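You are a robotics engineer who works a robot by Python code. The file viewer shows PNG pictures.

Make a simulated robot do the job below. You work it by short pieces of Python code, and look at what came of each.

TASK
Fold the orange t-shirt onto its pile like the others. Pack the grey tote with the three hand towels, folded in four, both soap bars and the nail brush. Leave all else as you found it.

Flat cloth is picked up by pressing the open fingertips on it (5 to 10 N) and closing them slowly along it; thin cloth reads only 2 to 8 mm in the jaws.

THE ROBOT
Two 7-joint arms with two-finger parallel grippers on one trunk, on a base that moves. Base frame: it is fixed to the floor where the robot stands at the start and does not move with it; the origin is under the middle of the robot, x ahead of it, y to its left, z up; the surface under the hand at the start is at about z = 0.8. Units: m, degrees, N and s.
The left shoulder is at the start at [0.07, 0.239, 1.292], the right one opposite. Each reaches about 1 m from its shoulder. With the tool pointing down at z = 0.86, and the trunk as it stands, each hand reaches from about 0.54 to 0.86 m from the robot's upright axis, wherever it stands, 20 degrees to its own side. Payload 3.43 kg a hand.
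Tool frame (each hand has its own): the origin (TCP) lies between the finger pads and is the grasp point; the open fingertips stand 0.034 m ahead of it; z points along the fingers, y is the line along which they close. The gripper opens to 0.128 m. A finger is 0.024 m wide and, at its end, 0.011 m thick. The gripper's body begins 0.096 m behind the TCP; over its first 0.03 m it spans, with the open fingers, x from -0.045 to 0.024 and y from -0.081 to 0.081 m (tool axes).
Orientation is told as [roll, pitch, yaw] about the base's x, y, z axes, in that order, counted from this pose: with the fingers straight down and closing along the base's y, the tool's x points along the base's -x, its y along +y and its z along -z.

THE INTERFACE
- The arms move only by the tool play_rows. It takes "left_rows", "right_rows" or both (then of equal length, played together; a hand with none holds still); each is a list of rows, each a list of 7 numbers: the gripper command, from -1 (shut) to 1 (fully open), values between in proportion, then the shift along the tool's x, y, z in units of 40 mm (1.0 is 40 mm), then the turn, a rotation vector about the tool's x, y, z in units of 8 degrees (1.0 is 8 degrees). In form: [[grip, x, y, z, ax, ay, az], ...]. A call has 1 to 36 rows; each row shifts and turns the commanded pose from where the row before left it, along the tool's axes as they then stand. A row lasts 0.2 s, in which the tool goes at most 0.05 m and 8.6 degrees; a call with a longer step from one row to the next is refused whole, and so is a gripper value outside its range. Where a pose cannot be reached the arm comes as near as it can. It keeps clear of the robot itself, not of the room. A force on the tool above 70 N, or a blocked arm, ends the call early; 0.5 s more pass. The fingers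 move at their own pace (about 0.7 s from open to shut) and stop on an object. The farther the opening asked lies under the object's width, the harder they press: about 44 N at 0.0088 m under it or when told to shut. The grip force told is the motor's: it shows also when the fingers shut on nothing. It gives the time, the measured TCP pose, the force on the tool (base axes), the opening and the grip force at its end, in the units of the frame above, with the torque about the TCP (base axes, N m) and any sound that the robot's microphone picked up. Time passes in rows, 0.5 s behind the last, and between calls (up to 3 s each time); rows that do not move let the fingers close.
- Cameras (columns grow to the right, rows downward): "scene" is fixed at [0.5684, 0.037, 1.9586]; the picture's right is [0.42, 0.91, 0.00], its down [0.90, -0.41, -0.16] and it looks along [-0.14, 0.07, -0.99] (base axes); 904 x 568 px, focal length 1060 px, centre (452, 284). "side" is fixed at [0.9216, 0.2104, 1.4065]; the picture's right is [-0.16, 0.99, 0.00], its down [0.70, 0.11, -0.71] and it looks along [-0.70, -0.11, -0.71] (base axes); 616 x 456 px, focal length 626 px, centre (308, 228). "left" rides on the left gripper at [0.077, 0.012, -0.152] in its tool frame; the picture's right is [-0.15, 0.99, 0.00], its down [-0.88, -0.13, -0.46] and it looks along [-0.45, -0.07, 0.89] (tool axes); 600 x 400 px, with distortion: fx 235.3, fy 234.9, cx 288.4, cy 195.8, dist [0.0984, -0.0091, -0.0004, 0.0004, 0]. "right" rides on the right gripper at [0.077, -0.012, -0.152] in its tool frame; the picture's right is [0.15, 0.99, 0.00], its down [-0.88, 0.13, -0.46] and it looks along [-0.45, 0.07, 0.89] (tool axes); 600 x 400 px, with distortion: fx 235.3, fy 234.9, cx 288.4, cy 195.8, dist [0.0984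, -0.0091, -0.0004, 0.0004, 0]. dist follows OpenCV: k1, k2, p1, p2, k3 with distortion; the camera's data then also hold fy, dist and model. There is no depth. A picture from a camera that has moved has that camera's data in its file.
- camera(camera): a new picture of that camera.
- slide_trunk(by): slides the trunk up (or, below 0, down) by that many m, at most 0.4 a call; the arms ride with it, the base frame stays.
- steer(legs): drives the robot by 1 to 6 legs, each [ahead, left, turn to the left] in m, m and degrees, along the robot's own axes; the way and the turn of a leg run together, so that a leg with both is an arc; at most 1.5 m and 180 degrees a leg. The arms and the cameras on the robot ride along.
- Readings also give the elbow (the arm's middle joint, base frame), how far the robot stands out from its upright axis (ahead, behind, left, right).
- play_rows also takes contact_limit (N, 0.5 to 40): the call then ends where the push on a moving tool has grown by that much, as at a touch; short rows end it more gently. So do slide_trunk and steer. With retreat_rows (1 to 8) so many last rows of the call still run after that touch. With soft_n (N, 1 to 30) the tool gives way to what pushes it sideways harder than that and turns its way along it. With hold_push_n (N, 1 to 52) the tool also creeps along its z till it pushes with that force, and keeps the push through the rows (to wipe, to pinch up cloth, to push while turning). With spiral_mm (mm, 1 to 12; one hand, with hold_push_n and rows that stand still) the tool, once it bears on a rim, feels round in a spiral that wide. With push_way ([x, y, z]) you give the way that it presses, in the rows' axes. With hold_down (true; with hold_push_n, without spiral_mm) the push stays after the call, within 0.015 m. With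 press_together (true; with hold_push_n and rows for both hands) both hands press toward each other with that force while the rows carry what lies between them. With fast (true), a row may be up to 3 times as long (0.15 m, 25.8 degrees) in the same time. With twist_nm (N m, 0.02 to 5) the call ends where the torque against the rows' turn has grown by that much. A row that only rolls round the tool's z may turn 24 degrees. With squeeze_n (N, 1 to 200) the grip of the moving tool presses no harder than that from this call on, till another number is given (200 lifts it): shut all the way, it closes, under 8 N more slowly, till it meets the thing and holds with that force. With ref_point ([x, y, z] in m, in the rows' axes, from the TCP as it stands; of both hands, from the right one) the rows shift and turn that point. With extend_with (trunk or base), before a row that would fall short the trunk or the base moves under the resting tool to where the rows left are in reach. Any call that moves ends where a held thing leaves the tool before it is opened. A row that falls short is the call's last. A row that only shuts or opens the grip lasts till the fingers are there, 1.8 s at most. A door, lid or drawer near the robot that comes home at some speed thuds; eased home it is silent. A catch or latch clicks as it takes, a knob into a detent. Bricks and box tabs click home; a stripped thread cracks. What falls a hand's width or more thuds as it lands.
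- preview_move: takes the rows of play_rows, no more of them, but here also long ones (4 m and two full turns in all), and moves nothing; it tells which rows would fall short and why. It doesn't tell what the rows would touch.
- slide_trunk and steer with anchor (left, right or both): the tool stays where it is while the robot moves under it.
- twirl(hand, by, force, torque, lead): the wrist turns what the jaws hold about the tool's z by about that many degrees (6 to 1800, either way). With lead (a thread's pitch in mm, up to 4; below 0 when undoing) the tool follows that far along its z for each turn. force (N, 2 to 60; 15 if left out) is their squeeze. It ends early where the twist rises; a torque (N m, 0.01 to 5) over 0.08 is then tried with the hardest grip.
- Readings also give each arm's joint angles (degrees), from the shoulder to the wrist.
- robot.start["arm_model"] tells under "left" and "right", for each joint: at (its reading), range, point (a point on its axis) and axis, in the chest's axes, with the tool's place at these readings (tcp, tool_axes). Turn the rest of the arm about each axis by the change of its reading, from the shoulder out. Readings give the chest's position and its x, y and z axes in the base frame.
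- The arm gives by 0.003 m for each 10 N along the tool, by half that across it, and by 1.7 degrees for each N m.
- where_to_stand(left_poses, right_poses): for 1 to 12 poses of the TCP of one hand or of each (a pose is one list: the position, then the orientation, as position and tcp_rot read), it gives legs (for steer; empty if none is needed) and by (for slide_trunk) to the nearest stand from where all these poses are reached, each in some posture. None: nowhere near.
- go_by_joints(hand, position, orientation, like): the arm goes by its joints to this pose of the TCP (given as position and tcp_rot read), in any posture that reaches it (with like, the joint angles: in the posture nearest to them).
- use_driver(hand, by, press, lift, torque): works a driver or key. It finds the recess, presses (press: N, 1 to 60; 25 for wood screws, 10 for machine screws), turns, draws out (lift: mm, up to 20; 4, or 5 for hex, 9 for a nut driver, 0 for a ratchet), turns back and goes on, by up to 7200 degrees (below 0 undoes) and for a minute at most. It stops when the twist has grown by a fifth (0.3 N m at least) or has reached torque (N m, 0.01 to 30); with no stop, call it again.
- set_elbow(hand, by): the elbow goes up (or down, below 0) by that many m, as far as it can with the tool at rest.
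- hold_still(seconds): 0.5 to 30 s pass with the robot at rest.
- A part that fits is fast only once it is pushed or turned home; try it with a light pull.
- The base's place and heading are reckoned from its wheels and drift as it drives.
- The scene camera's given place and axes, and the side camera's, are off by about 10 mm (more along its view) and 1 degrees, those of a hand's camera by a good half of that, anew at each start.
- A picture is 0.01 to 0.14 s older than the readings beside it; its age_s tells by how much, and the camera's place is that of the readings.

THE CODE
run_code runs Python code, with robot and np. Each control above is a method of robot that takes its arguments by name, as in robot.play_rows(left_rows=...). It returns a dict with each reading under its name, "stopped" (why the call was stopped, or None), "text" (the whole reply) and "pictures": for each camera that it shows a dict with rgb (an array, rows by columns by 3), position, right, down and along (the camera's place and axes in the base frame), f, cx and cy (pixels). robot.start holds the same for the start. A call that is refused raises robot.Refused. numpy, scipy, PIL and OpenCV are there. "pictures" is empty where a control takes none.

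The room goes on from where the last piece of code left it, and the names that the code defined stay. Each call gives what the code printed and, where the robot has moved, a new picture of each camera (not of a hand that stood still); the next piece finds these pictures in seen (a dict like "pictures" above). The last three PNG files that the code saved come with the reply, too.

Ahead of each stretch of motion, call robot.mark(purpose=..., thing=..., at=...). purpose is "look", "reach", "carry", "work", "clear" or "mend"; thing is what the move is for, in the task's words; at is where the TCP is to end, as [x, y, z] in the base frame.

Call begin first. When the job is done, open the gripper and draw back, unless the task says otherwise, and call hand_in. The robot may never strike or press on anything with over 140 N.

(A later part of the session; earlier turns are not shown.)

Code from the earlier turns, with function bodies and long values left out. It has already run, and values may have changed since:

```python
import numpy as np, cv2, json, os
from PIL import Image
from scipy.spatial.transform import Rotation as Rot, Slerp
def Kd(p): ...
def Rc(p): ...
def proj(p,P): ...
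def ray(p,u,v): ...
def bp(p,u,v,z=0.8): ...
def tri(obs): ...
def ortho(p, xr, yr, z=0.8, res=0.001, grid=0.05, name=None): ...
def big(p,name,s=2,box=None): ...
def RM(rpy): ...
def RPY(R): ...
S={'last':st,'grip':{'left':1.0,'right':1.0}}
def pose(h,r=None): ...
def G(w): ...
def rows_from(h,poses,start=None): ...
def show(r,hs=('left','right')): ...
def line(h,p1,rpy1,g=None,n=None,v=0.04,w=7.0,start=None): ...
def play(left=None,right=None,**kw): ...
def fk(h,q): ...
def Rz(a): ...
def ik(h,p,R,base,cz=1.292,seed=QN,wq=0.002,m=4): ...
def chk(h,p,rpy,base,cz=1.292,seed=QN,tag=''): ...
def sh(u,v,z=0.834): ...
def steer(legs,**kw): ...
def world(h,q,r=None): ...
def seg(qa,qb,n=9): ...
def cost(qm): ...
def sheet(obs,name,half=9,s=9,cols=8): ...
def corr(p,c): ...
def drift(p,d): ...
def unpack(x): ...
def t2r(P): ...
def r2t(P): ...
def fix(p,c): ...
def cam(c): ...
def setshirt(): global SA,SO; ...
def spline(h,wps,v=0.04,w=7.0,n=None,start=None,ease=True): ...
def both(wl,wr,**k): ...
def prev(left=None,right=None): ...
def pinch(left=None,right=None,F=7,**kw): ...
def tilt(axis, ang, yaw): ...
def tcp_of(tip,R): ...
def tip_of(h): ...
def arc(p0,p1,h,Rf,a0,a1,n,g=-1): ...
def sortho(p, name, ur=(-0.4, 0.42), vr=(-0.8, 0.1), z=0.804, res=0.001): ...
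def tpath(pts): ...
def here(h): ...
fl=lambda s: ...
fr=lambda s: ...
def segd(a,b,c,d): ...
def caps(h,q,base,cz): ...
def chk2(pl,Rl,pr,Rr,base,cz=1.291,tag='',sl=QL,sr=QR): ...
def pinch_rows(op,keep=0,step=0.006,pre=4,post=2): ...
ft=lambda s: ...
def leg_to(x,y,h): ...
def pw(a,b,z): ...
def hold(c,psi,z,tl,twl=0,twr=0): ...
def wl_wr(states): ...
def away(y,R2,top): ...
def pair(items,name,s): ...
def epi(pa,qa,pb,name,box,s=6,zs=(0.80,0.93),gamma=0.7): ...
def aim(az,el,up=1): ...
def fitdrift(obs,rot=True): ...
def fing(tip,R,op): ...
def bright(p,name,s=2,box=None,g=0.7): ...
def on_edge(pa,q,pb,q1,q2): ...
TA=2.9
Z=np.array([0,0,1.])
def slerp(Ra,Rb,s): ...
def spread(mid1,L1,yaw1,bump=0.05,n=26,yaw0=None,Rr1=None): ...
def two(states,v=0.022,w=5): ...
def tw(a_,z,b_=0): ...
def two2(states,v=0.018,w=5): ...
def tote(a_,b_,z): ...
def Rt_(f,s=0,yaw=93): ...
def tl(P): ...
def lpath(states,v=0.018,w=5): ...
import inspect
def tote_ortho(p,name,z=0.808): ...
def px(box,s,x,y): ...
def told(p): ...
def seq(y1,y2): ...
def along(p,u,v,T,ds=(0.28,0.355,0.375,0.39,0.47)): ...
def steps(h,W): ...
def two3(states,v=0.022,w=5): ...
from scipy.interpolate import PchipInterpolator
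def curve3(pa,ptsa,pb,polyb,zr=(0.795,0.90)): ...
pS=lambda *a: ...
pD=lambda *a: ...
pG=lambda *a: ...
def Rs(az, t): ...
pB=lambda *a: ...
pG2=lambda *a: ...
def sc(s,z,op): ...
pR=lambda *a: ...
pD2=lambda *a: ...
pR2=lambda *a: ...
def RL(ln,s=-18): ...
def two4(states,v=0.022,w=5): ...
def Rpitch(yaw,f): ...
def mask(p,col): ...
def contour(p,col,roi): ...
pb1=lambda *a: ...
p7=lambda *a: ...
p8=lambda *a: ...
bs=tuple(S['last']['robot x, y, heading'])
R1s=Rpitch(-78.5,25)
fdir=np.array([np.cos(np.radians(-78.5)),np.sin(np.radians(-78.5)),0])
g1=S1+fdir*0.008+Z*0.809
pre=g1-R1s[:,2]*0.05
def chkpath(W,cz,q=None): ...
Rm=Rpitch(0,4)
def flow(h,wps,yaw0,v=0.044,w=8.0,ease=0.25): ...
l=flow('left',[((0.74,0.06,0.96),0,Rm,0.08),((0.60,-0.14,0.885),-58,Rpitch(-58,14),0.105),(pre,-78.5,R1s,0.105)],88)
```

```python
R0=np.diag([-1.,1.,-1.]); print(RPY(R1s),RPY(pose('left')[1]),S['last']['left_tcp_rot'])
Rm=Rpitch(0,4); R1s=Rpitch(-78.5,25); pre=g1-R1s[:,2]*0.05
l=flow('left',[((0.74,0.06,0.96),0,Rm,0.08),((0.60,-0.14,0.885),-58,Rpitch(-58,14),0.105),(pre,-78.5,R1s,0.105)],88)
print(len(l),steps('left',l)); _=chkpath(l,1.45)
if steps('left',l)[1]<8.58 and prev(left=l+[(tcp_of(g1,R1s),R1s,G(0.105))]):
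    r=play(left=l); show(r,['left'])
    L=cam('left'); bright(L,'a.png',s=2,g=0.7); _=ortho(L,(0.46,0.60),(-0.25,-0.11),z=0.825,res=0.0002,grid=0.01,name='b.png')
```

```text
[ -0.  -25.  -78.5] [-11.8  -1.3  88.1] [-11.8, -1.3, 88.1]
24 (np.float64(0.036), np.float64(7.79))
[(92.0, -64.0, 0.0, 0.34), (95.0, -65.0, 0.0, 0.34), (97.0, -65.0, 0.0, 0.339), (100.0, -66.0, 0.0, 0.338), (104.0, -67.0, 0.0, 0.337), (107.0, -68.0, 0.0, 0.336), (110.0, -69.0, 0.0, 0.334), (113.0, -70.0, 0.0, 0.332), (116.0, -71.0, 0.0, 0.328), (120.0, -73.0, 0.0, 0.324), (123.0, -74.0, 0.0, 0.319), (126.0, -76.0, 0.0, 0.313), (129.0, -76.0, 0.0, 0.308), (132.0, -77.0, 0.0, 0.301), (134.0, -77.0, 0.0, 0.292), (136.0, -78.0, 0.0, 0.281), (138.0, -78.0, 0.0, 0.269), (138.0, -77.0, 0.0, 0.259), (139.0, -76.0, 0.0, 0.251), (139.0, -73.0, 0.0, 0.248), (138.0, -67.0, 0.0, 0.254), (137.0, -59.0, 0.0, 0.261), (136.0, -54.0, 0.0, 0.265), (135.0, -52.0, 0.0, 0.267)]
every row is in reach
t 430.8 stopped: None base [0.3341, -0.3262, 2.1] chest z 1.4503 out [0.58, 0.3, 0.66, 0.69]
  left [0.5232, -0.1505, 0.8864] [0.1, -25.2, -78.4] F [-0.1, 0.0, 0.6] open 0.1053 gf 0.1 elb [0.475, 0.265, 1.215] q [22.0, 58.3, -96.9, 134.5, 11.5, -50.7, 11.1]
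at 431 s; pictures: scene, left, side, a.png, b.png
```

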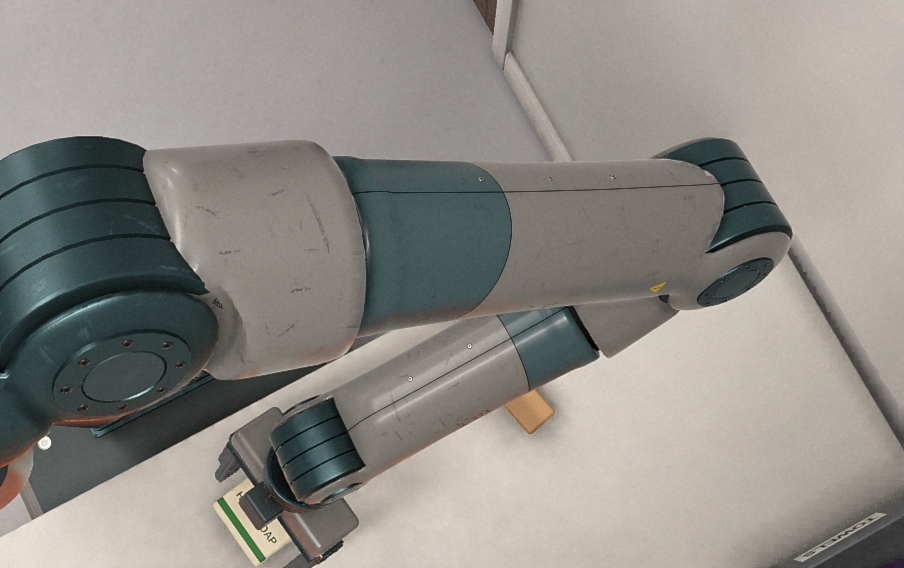

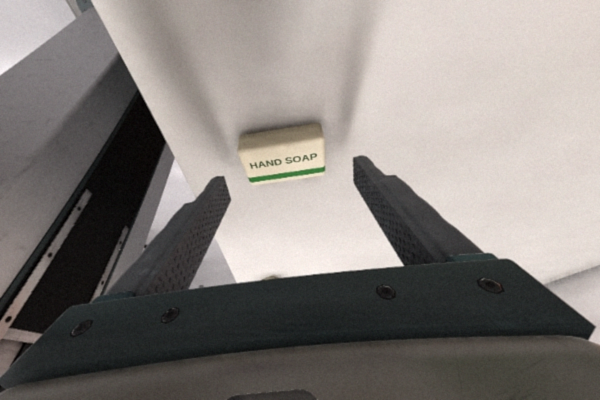

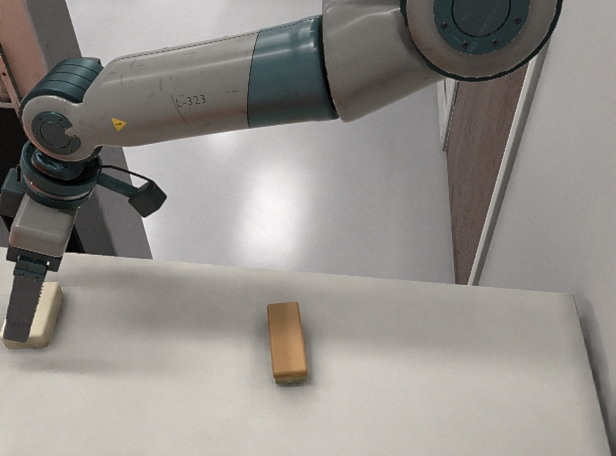

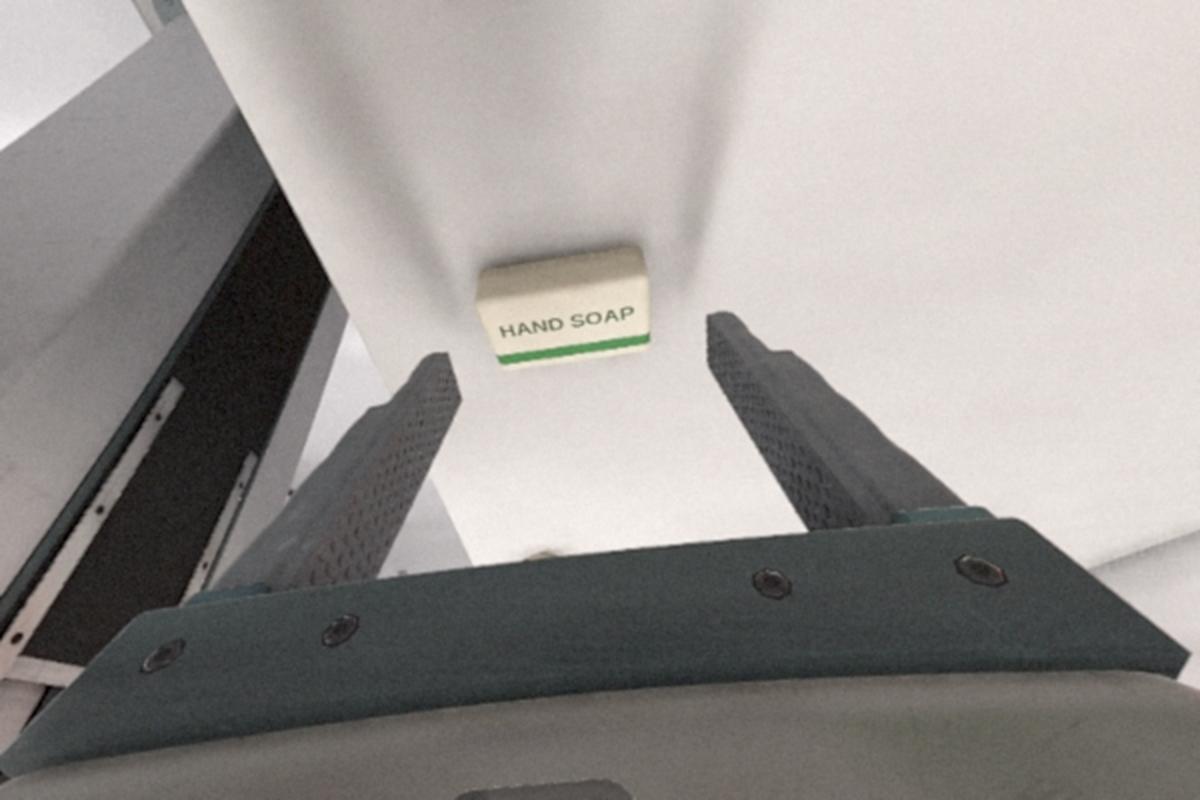

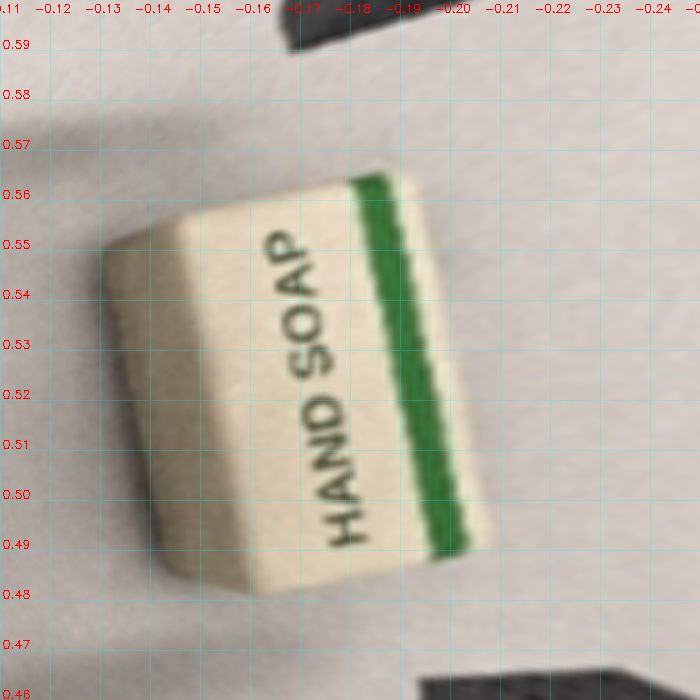

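```python
S1=np.array([0.523,-0.177,0.0]); g1=S1+fdir*0.008+Z*0.8095
l=tpath([here('left'),(g1-R1s[:,2]*0.025,R1s,0.10,2),(g1,R1s,0.094,2),(g1,R1s,0,1),(g1,R1s,0,3)])
r=play(left=l,squeeze_n=22); show(r,['left'])
L=cam('left'); bright(L,'a.png',s=2,g=0.7)
```

```text
t 433.5 stopped: None base [0.3341, -0.3262, 2.1] chest z 1.4502 out [0.58, 0.3, 0.63, 0.69]
  left [0.5215, -0.1712, 0.8399] [-0.1, -25.0, -78.5] F [-0.1, -0.6, 2.3] open 0.0794 gf 21.2 elb [0.48, 0.24, 1.182] q [20.5, 52.8, -97.7, 126.8, 9.5, -48.5, 12.2]
at 434 s; pictures: scene, left, side, a.png
```

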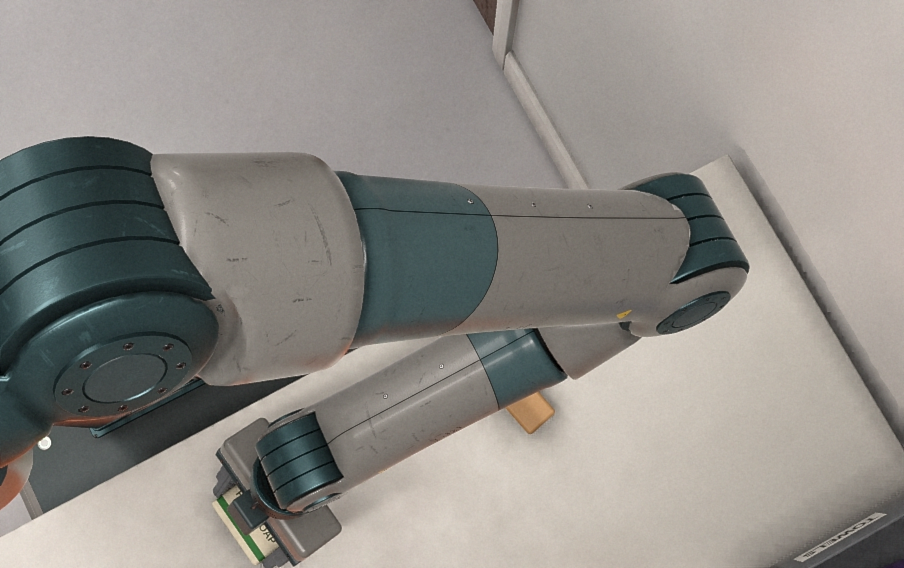

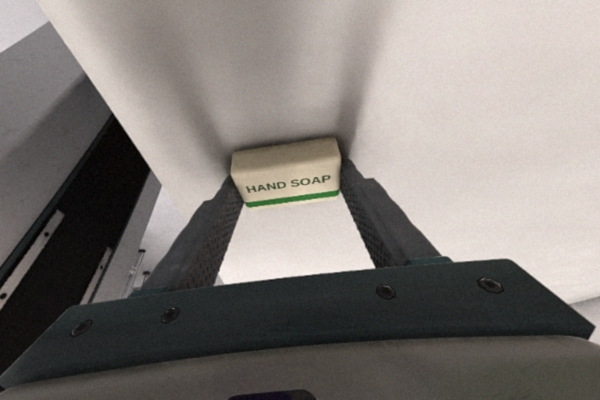

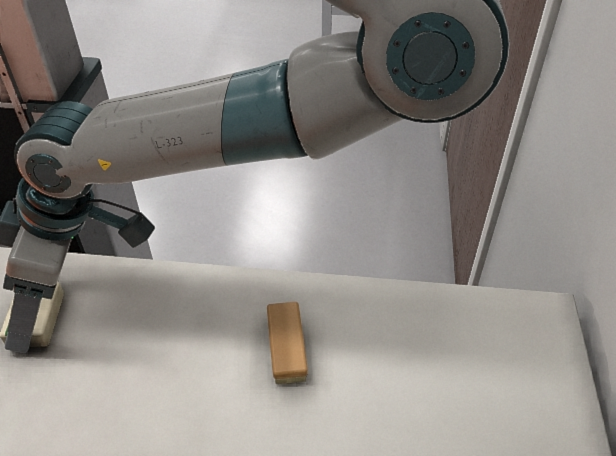

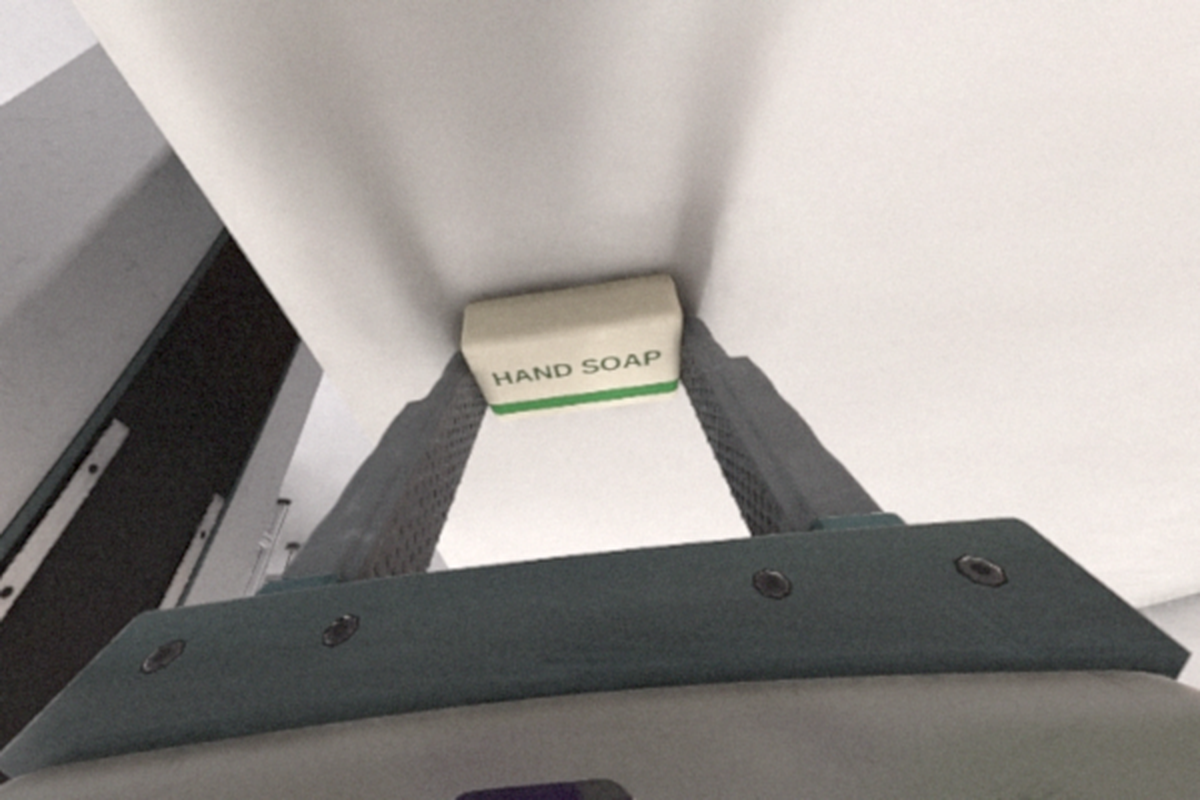

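```python
Rf=Rpitch(TA,25); tf=tote(0.304,-0.02,0.0)
robot.mark(purpose="carry", thing="soap bar", at=[float(v) for v in tcp_of(tf+Z*0.815,Rf)])
l=flow('left',[(g1+np.array([0.012,0.0,0.035]),-76,Rpitch(-76,25),None),((0.68,-0.11,0.94),-45,Rpitch(-45,25),None),((0.90,0.12,1.07),-10,Rpitch(-10,25),None),(tf+Z*1.115,TA,Rf,None)],-78.5,v=0.042)
print(len(l),steps('left',l)); _=chkpath(l,1.45)
if prev(left=l):
    r=play(left=l); show(r,['left'])
    if r['stopped'] is None:
        L=cam('left'); LS1=L
        r=robot.slide_trunk(by=-0.20); S['last']=r; show(r,['left','right']); print(tl(tip_of('left')))
        L=cam('left'); LS2=L; bright(L,'a.png',s=2,g=0.55); bright(LS1,'b.png',s=2,g=0.55)
```

```text
23 (np.float64(0.0422), np.float64(7.44))
[(131.0, -52.0, 0.0, 0.246), (136.0, -57.0, 0.0, 0.254), (138.0, -59.0, 0.0, 0.264), (140.0, -60.0, 0.0, 0.273), (140.0, -61.0, 0.0, 0.281), (140.0, -62.0, 0.0, 0.289), (140.0, -62.0, 0.0, 0.297), (139.0, -62.0, 0.0, 0.305), (137.0, -62.0, 0.0, 0.312), (135.0, -62.0, 0.0, 0.318), (131.0, -62.0, 0.0, 0.323), (128.0, -62.0, 0.0, 0.326), (123.0, -62.0, 0.0, 0.327), (118.0, -62.0, 0.0, 0.327), (112.0, -62.0, 0.0, 0.325), (105.0, -63.0, 0.0, 0.322), (98.0, -64.0, 0.0, 0.317), (90.0, -65.0, 0.0, 0.31), (81.0, -65.0, 0.0, 0.302), (70.0, -66.0, 0.0, 0.289), (58.0, -67.0, 0.0, 0.271), (48.0, -67.0, 0.0, 0.255), (42.0, -66.0, 0.0, 0.245)]
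every row is in reach
t 439.3 stopped: None base [0.3341, -0.3262, 2.1] chest z 1.4498 out [0.8, 0.3, 0.72, 0.69]
  left [1.0866, 0.3605, 1.148] [0.1, -25.1, 3.0] F [-1.1, -0.9, 0.6] open 0.0794 gf 21.7 elb [0.662, 0.244, 1.368] q [70.2, 51.5, -59.1, 43.6, 75.6, -66.5, -11.8]
t 442.3 stopped: None base [0.3341, -0.3262, 2.1] chest z 1.2517 out [0.8, 0.3, 0.72, 0.69]
  left [1.0863, 0.3609, 0.9493] [0.1, -25.1, 3.0] F [-0.9, -1.3, 0.4] open 0.0794 gf 21.3 elb [0.663, 0.243, 1.171] q [70.5, 51.5, -59.8, 43.2, 76.2, -66.1, -12.0]
  right [0.8792, -0.6613, 0.9156] [8.5, -5.0, -58.1] F [-0.2, 0.9, 1.0] open 0.0609 gf 0.1 elb [0.633, -0.931, 1.193] q [72.9, 65.4, -85.9, 121.1, -110.7, 78.4, -62.5]
[ 0.3031 -0.0198  0.9185]
at 442 s; pictures: scene, right, left, side, a.png, b.png
```

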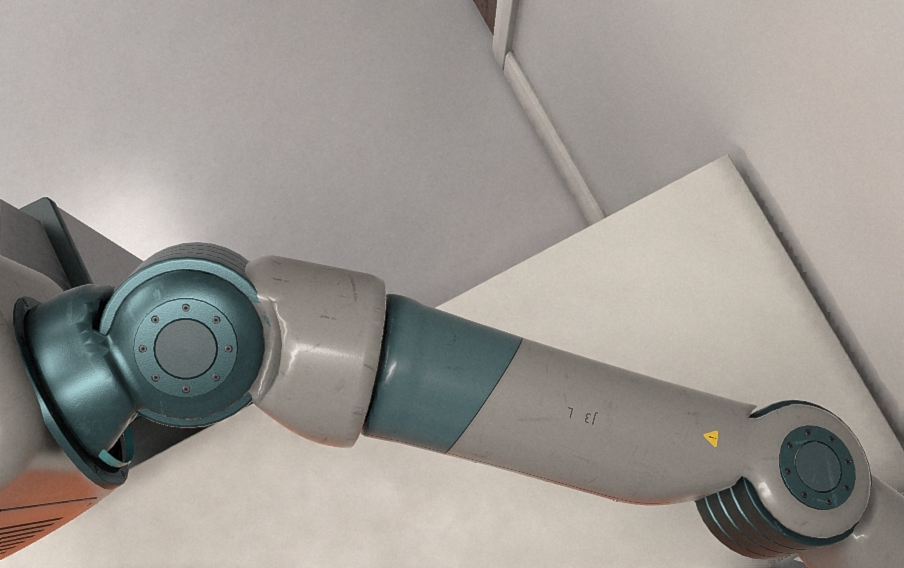

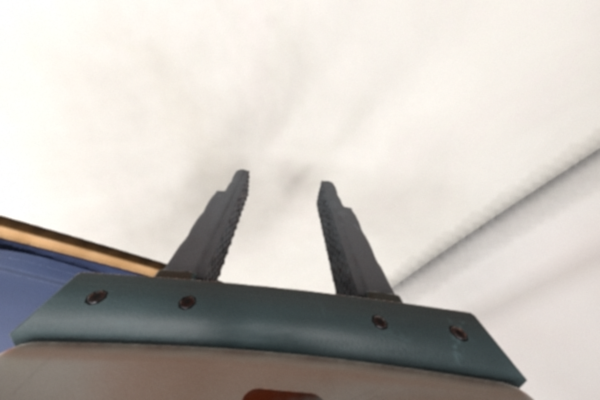

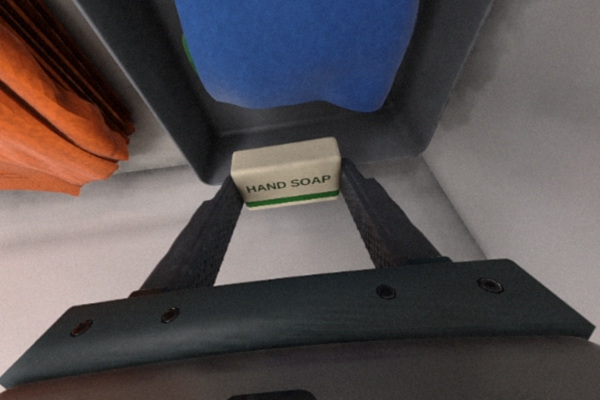

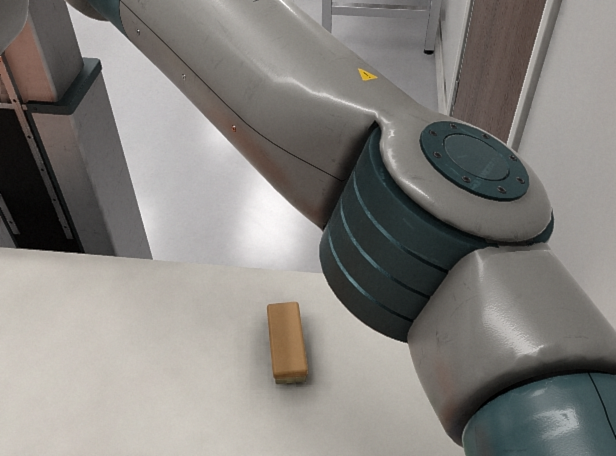

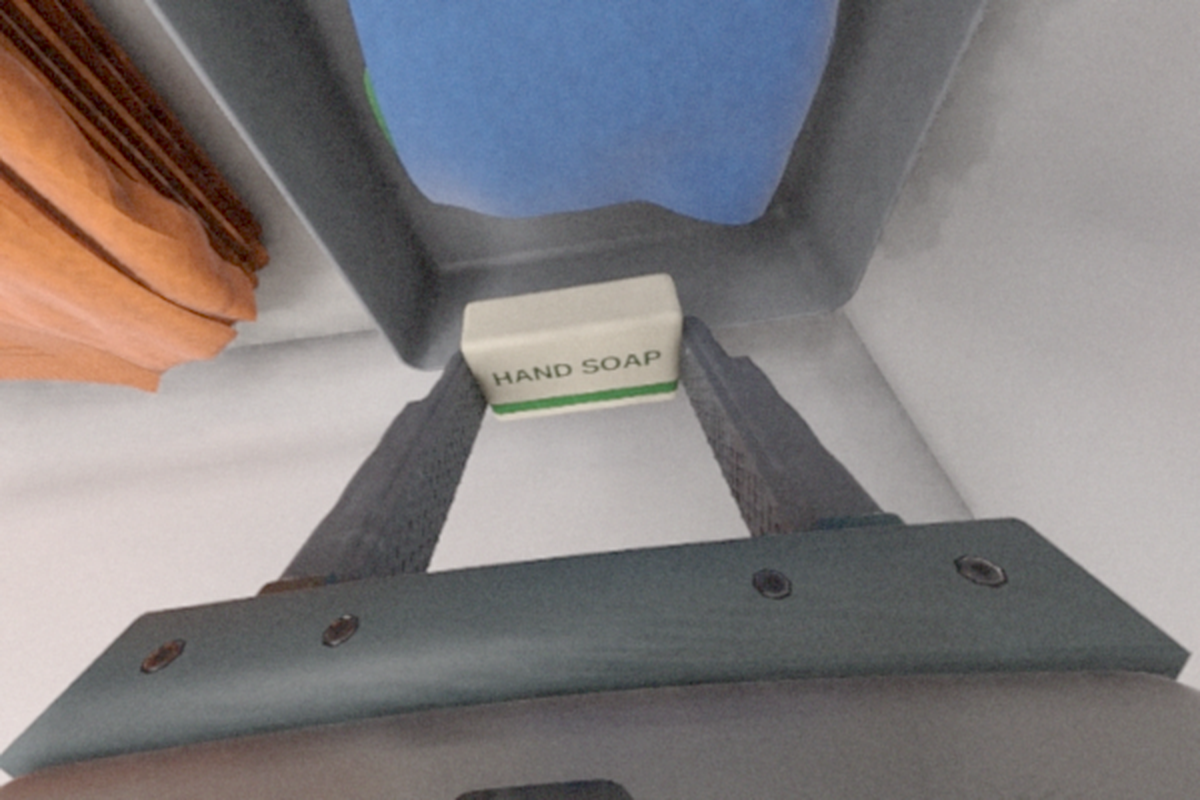

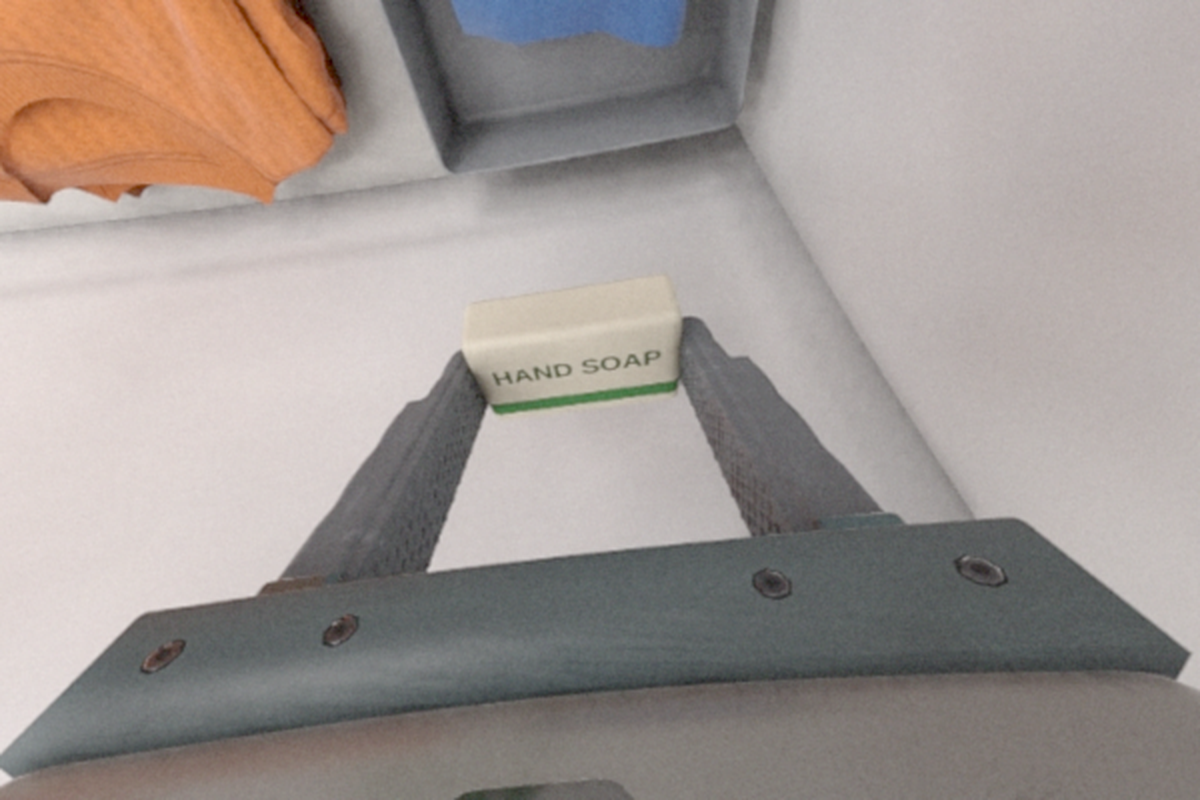

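```python
def tortho2(p,z,ar=(0.22,0.37),br=(-0.125,0.125),res=0.0004):
    q=dict(p); D_=Rz(-TA); o=tote(0,0,0); q['position']=D_@(np.array(p['position'])-o)
    for k in('right','down','along'): q[k]=D_@np.array(p[k])
    q['rgb']=np.clip(255*(p['rgb']/255.)**0.55,0,255).astype(np.uint8)
    return ortho(q,ar,br,z=z,res=res,grid=0.02)
zt=tip_of('left')[2]
ims=[[tortho2(LS2,0.805),tortho2(LS1,0.805)],[tortho2(LS2,0.888),tortho2(LS1,0.888)],[tortho2(LS2,zt+0.0155),tortho2(LS2,0.87)]]
Image.fromarray(np.vstack([np.hstack(x) for x in ims])).save('a.png')
for a_,b_ in [((432,201),(465,35)),((520,218),(520,44)),((635,200),(597,32)),((745,224),(665,46))]:
    X,res=tri([(LS2,a_[0]/2,a_[1]/2),(LS1,b_[0]/2,b_[1]/2)]); print(tl(X).round(4),np.round(res,4))
```

```text
[ 0.2624 -0.0749  0.8523] [0.0002 0.0002]
[ 0.269  -0.0379  0.8641] [0.0006 0.0006]
[0.2713 0.0132 0.8612] [0.0001 0.0001]
[0.2805 0.056  0.8782] [0.0003 0.0003]
at 442 s; pictures: a.png
```

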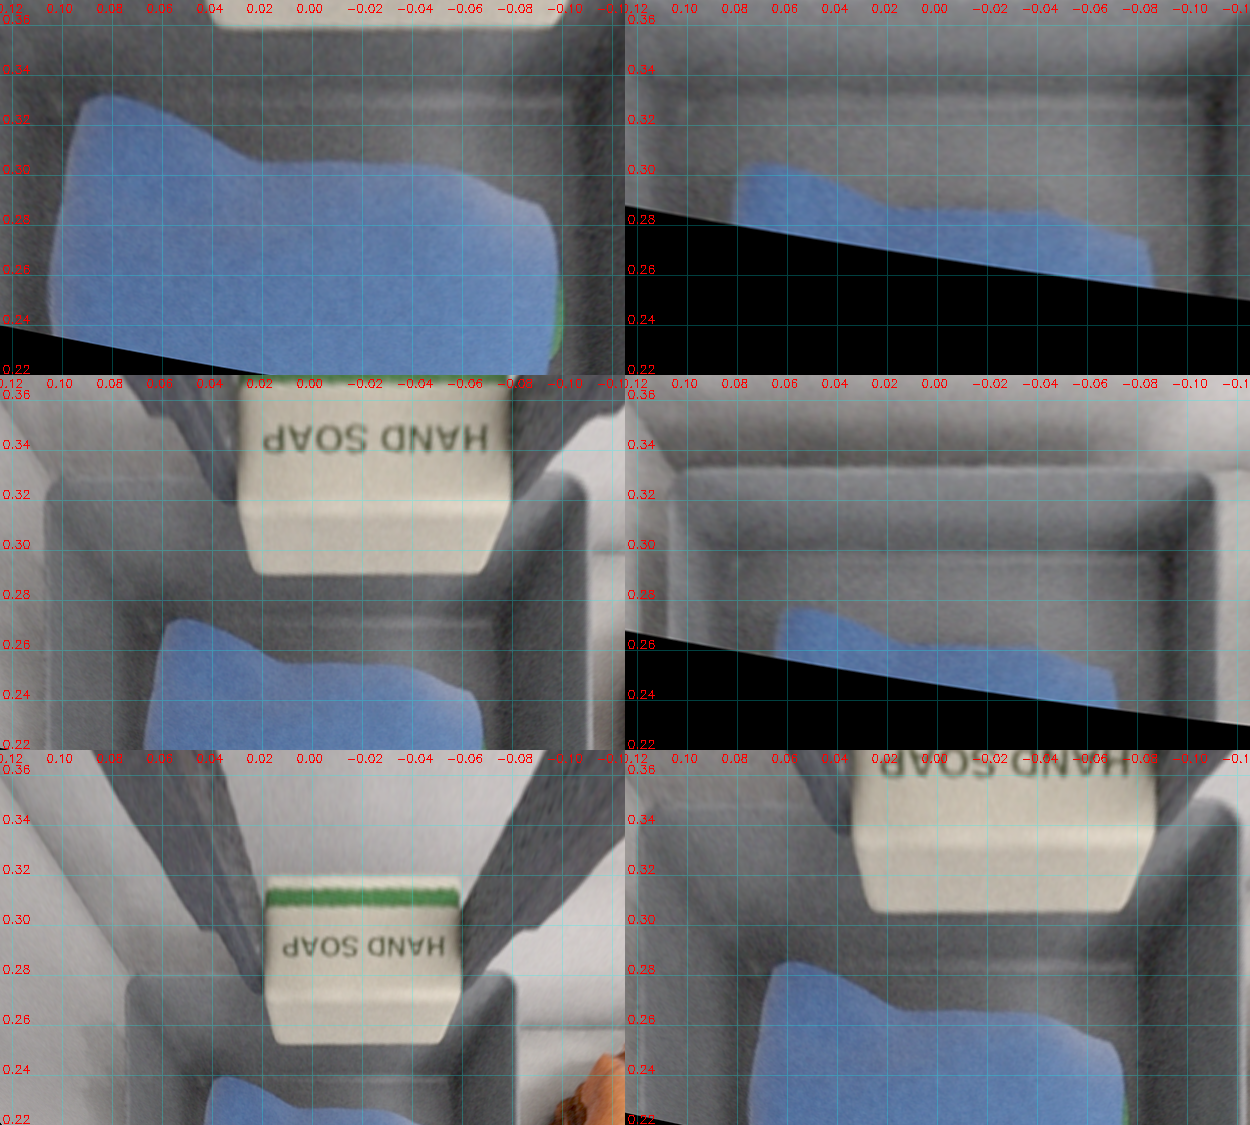

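```python
def tf_(z,a=0.3092,b=-0.02): return tote(a,b,z)
l=tpath([here('left'),(tf_(0.903),Rf,None,2),(tf_(0.83),Rf,None,5),(tf_(0.808),Rf,None,4)]) if False else None
zs=[0.908,0.897,0.88,0.86,0.84,0.825,0.816,0.812,0.808]
l=[(tcp_of(tf_(z_,0.3075 if i==0 else 0.3092),Rf),Rf,-1) for i,z_ in enumerate(zs)]
if prev(left=l):
    r=play(left=l,contact_limit=4); show(r,['left']); print(tl(tip_of('left')))
    L=cam('left'); bright(L,'a.png',s=2,g=0.55)
```

```text
every row is in reach
t 447.4 stopped: stopped in row 9 (left hand): the force on the tool changed by as much as was asked; the commanded pose now lies on the row's line, as far along as the tool got base [0.3341, -0.3262, 2.1] chest z 1.2517 out [0.81, 0.3, 0.72, 0.69]
  left [1.0931, 0.3617, 0.8442] [0.0, -25.1, 3.0] F [-0.5, -1.0, 1.2] open 0.0794 gf 21.6 elb [0.699, 0.195, 1.129] q [65.5, 42.2, -56.0, 24.3, 77.8, -57.0, -24.7]
[ 0.31   -0.0194  0.8134]
at 447 s; pictures: scene, left, side, a.png
```

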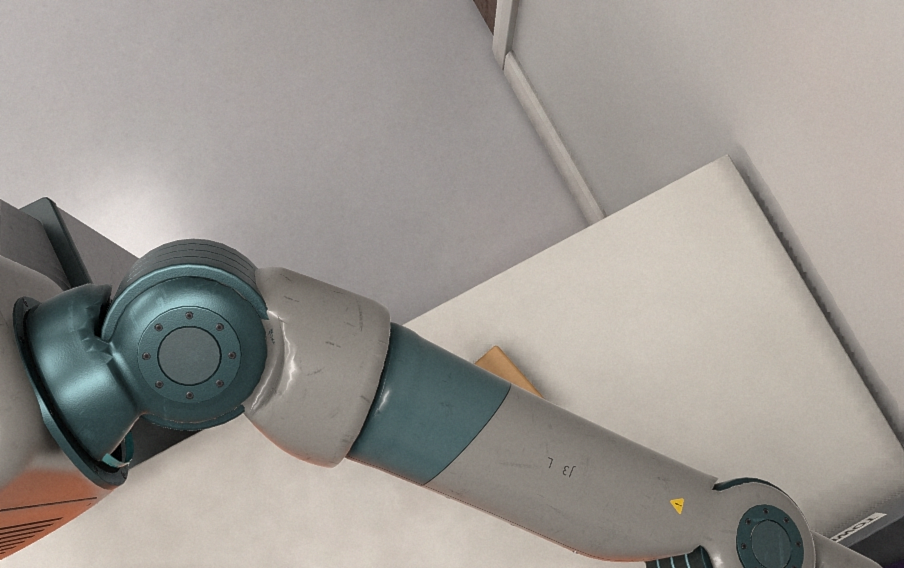

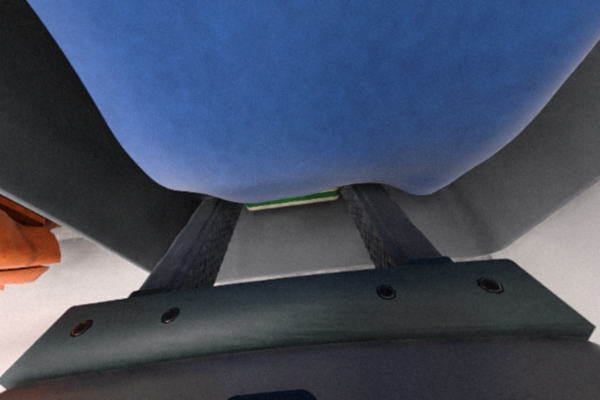

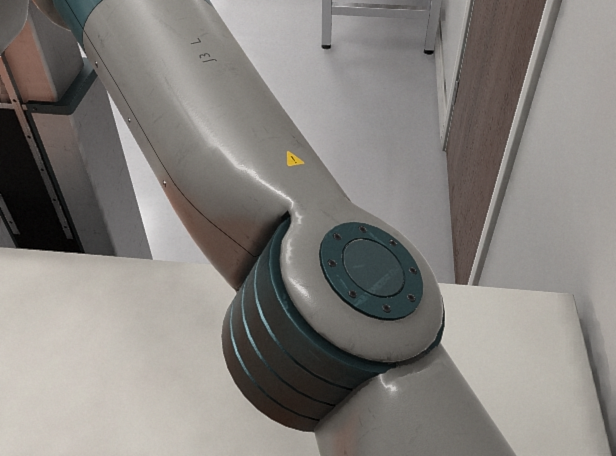

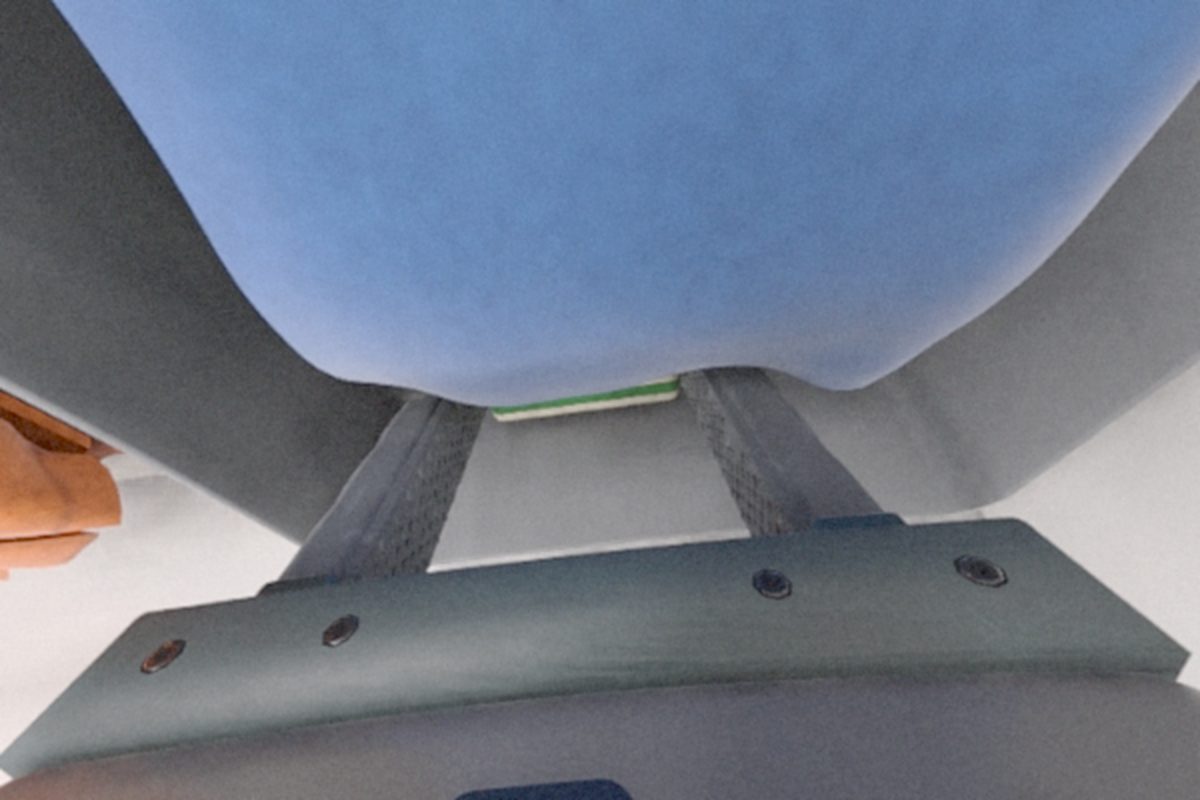

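```python
robot.mark(purpose="clear", thing="soap bar", at=[float(v) for v in tcp_of(tf_(0.92),Rf)])
t0=tip_of('left')
l=tpath([here('left'),(t0,Rf,0.089,2),(t0+Z*0.02,Rf,0.09,2),(t0+Z*0.105,Rf,0.09,3)])
if prev(left=l):
    r=play(left=l); show(r,['left'])
    L=cam('left'); LS3=L; bright(L,'a.png',s=2,g=0.55)
S2=np.array([0.535,-0.584,0.0]); y2=-135; R2s=Rpitch(y2,25); fd2=np.array([np.cos(np.radians(y2)),np.sin(np.radians(y2)),0])
g2=S2+fd2*0.008+Z*0.8095; pre2=g2-R2s[:,2]*0.06
W2=[((1.04,0.27,0.985),-8,Rpitch(-8,25),0.095),((0.88,-0.12,0.99),-55,Rpitch(-55,22),0.10),((0.66,-0.45,0.925),-112,Rpitch(-112,24),0.11),(pre2,y2,R2s,0.11)]
l=flow('left',W2,TA); print(len(l),steps('left',l))
q=np.array(S['last']['left_joint angles'])
for p_,R,_ in l[::2]:
    q,e,ea,el=ik('left',p_,R,bs,1.25,q,m=1); print(p_.round(2),q.round(0),round(e,3),el.round(2))
prev(left=l+[(tcp_of(g2,R2s),R2s,G(0.1))])
```

```text
every row is in reach
t 449.4 stopped: None base [0.3341, -0.3262, 2.1] chest z 1.2518 out [0.81, 0.3, 0.72, 0.69]
  left [1.093, 0.3612, 0.9501] [0.0, -25.0, 2.5] F [-0.7, -0.6, 0.7] open 0.0895 gf 0.0 elb [0.674, 0.233, 1.169] q [70.3, 49.3, -55.9, 39.7, 73.7, -67.4, -14.8]
28 (np.float64(0.0438), np.float64(6.52))
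[1.08 0.35 0.96] [ 69.  52. -56.  48.  74. -70. -11.] 0.0 [0.65 0.25 1.17]
[1.04 0.29 1.01] [ 67.  61. -56.  71.  76. -75.  -2.] 0.0 [0.6  0.29 1.18]
[1.   0.22 1.02] [ 65.  65. -56.  87.  78. -76.   2.] 0.0 [0.57 0.31 1.18]
[0.97 0.14 1.02] [ 64.  66. -57. 100.  79. -77.   5.] 0.0 [0.57 0.31 1.18]
[0.94 0.06 1.02] [ 64.  64. -57. 109.  80. -79.   7.] 0.0 [0.58 0.3  1.17]
[ 0.91 -0.02  1.02] [ 65.  59. -59. 117.  80. -82.   9.] 0.0 [0.61 0.28 1.16]
[ 0.88 -0.09  1.02] [ 67.  53. -61. 123.  80. -84.  10.] 0.0 [0.65 0.25 1.15]
[ 0.84 -0.17  1.02] [ 67.  45. -63. 128.  79. -86.  11.] 0.0 [0.69 0.22 1.14]
[ 0.8  -0.24  1.01] [ 67.  37. -66. 131.  78. -86.  10.] 0.0 [0.73 0.17 1.13]
[ 0.75 -0.31  0.99] [ 67.  27. -71. 132.  77. -87.   8.] 0.0 [0.76 0.1  1.11]
[ 0.71 -0.38  0.97] [ 66.  17. -75. 130.  75. -86.   4.] 0.0 [0.78 0.03 1.09]
[ 0.66 -0.44  0.95] [ 64.   7. -80. 126.  73. -85.  -2.] 0.0 [ 0.78 -0.05  1.07]
[ 0.61 -0.51  0.93] [ 62.  -3. -86. 120.  71. -84.  -8.] 0.0 [ 0.78 -0.12  1.05]
[ 0.57 -0.55  0.9 ] [ 59. -10. -91. 113.  70. -82. -15.] 0.0 [ 0.76 -0.18  1.04]
every row is in reach
at 449 s; pictures: scene, left, side, a.png
```

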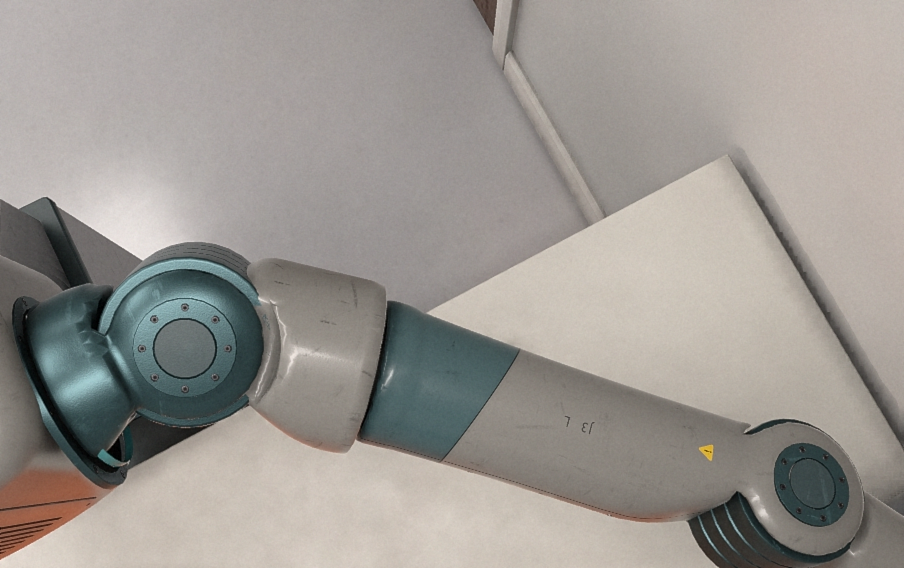

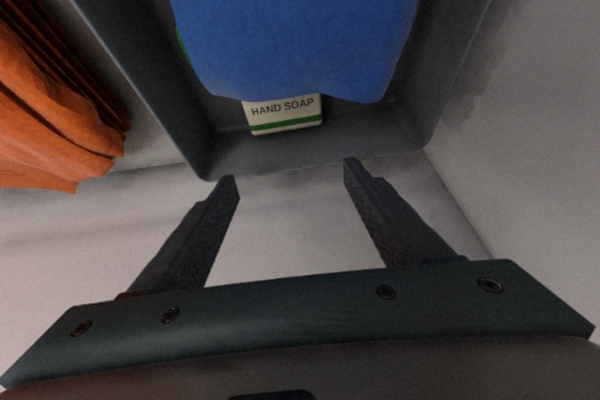

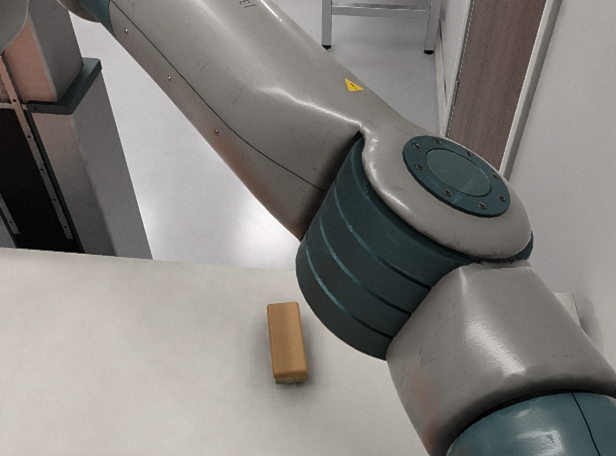

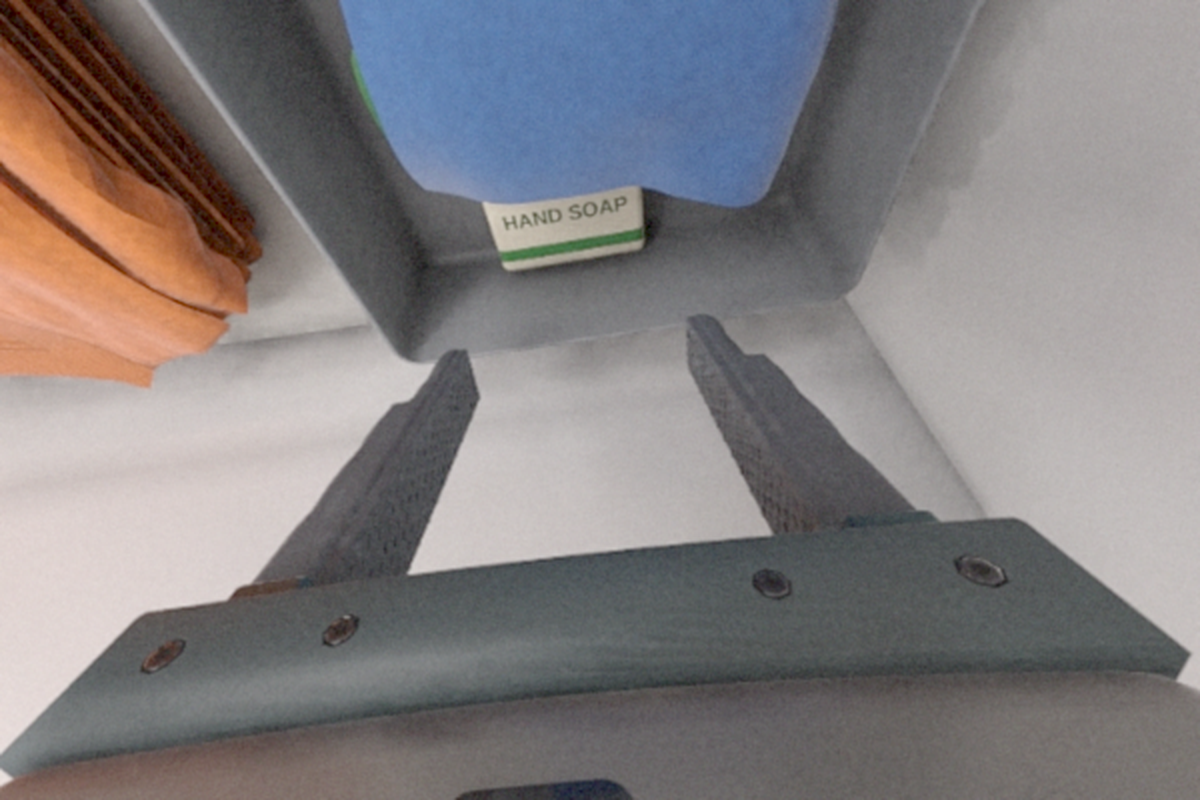

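```python
robot.mark(purpose="reach", thing="soap bar", at=[float(v) for v in tcp_of(g2,R2s)])
r=play(left=l); show(r,['left','right'])
L=cam('left'); bright(L,'a.png',s=2,g=0.7); _=ortho(L,(0.465,0.605),(-0.655,-0.515),z=0.825,res=0.0002,grid=0.01,name='b.png')
```

```text
t 456.3 stopped: None base [0.3341, -0.3262, 2.1] chest z 1.2513 out [0.58, 0.3, 0.31, 0.69]
  left [0.5597, -0.5625, 0.8947] [-0.2, -25.1, -134.7] F [0.5, 0.2, -0.6] open 0.1105 gf 0.1 elb [0.757, -0.186, 1.038] q [59.1, -11.2, -92.0, 112.5, 69.9, -80.8, -16.2]
  right [0.8793, -0.6628, 0.9142] [8.5, -5.0, -58.1] F [0.1, 0.7, 0.8] open 0.0609 gf 0.0 elb [0.634, -0.93, 1.192] q [72.9, 65.1, -85.9, 121.0, -110.7, 78.6, -62.3]
at 456 s; pictures: scene, left, side, a.png, b.png
```

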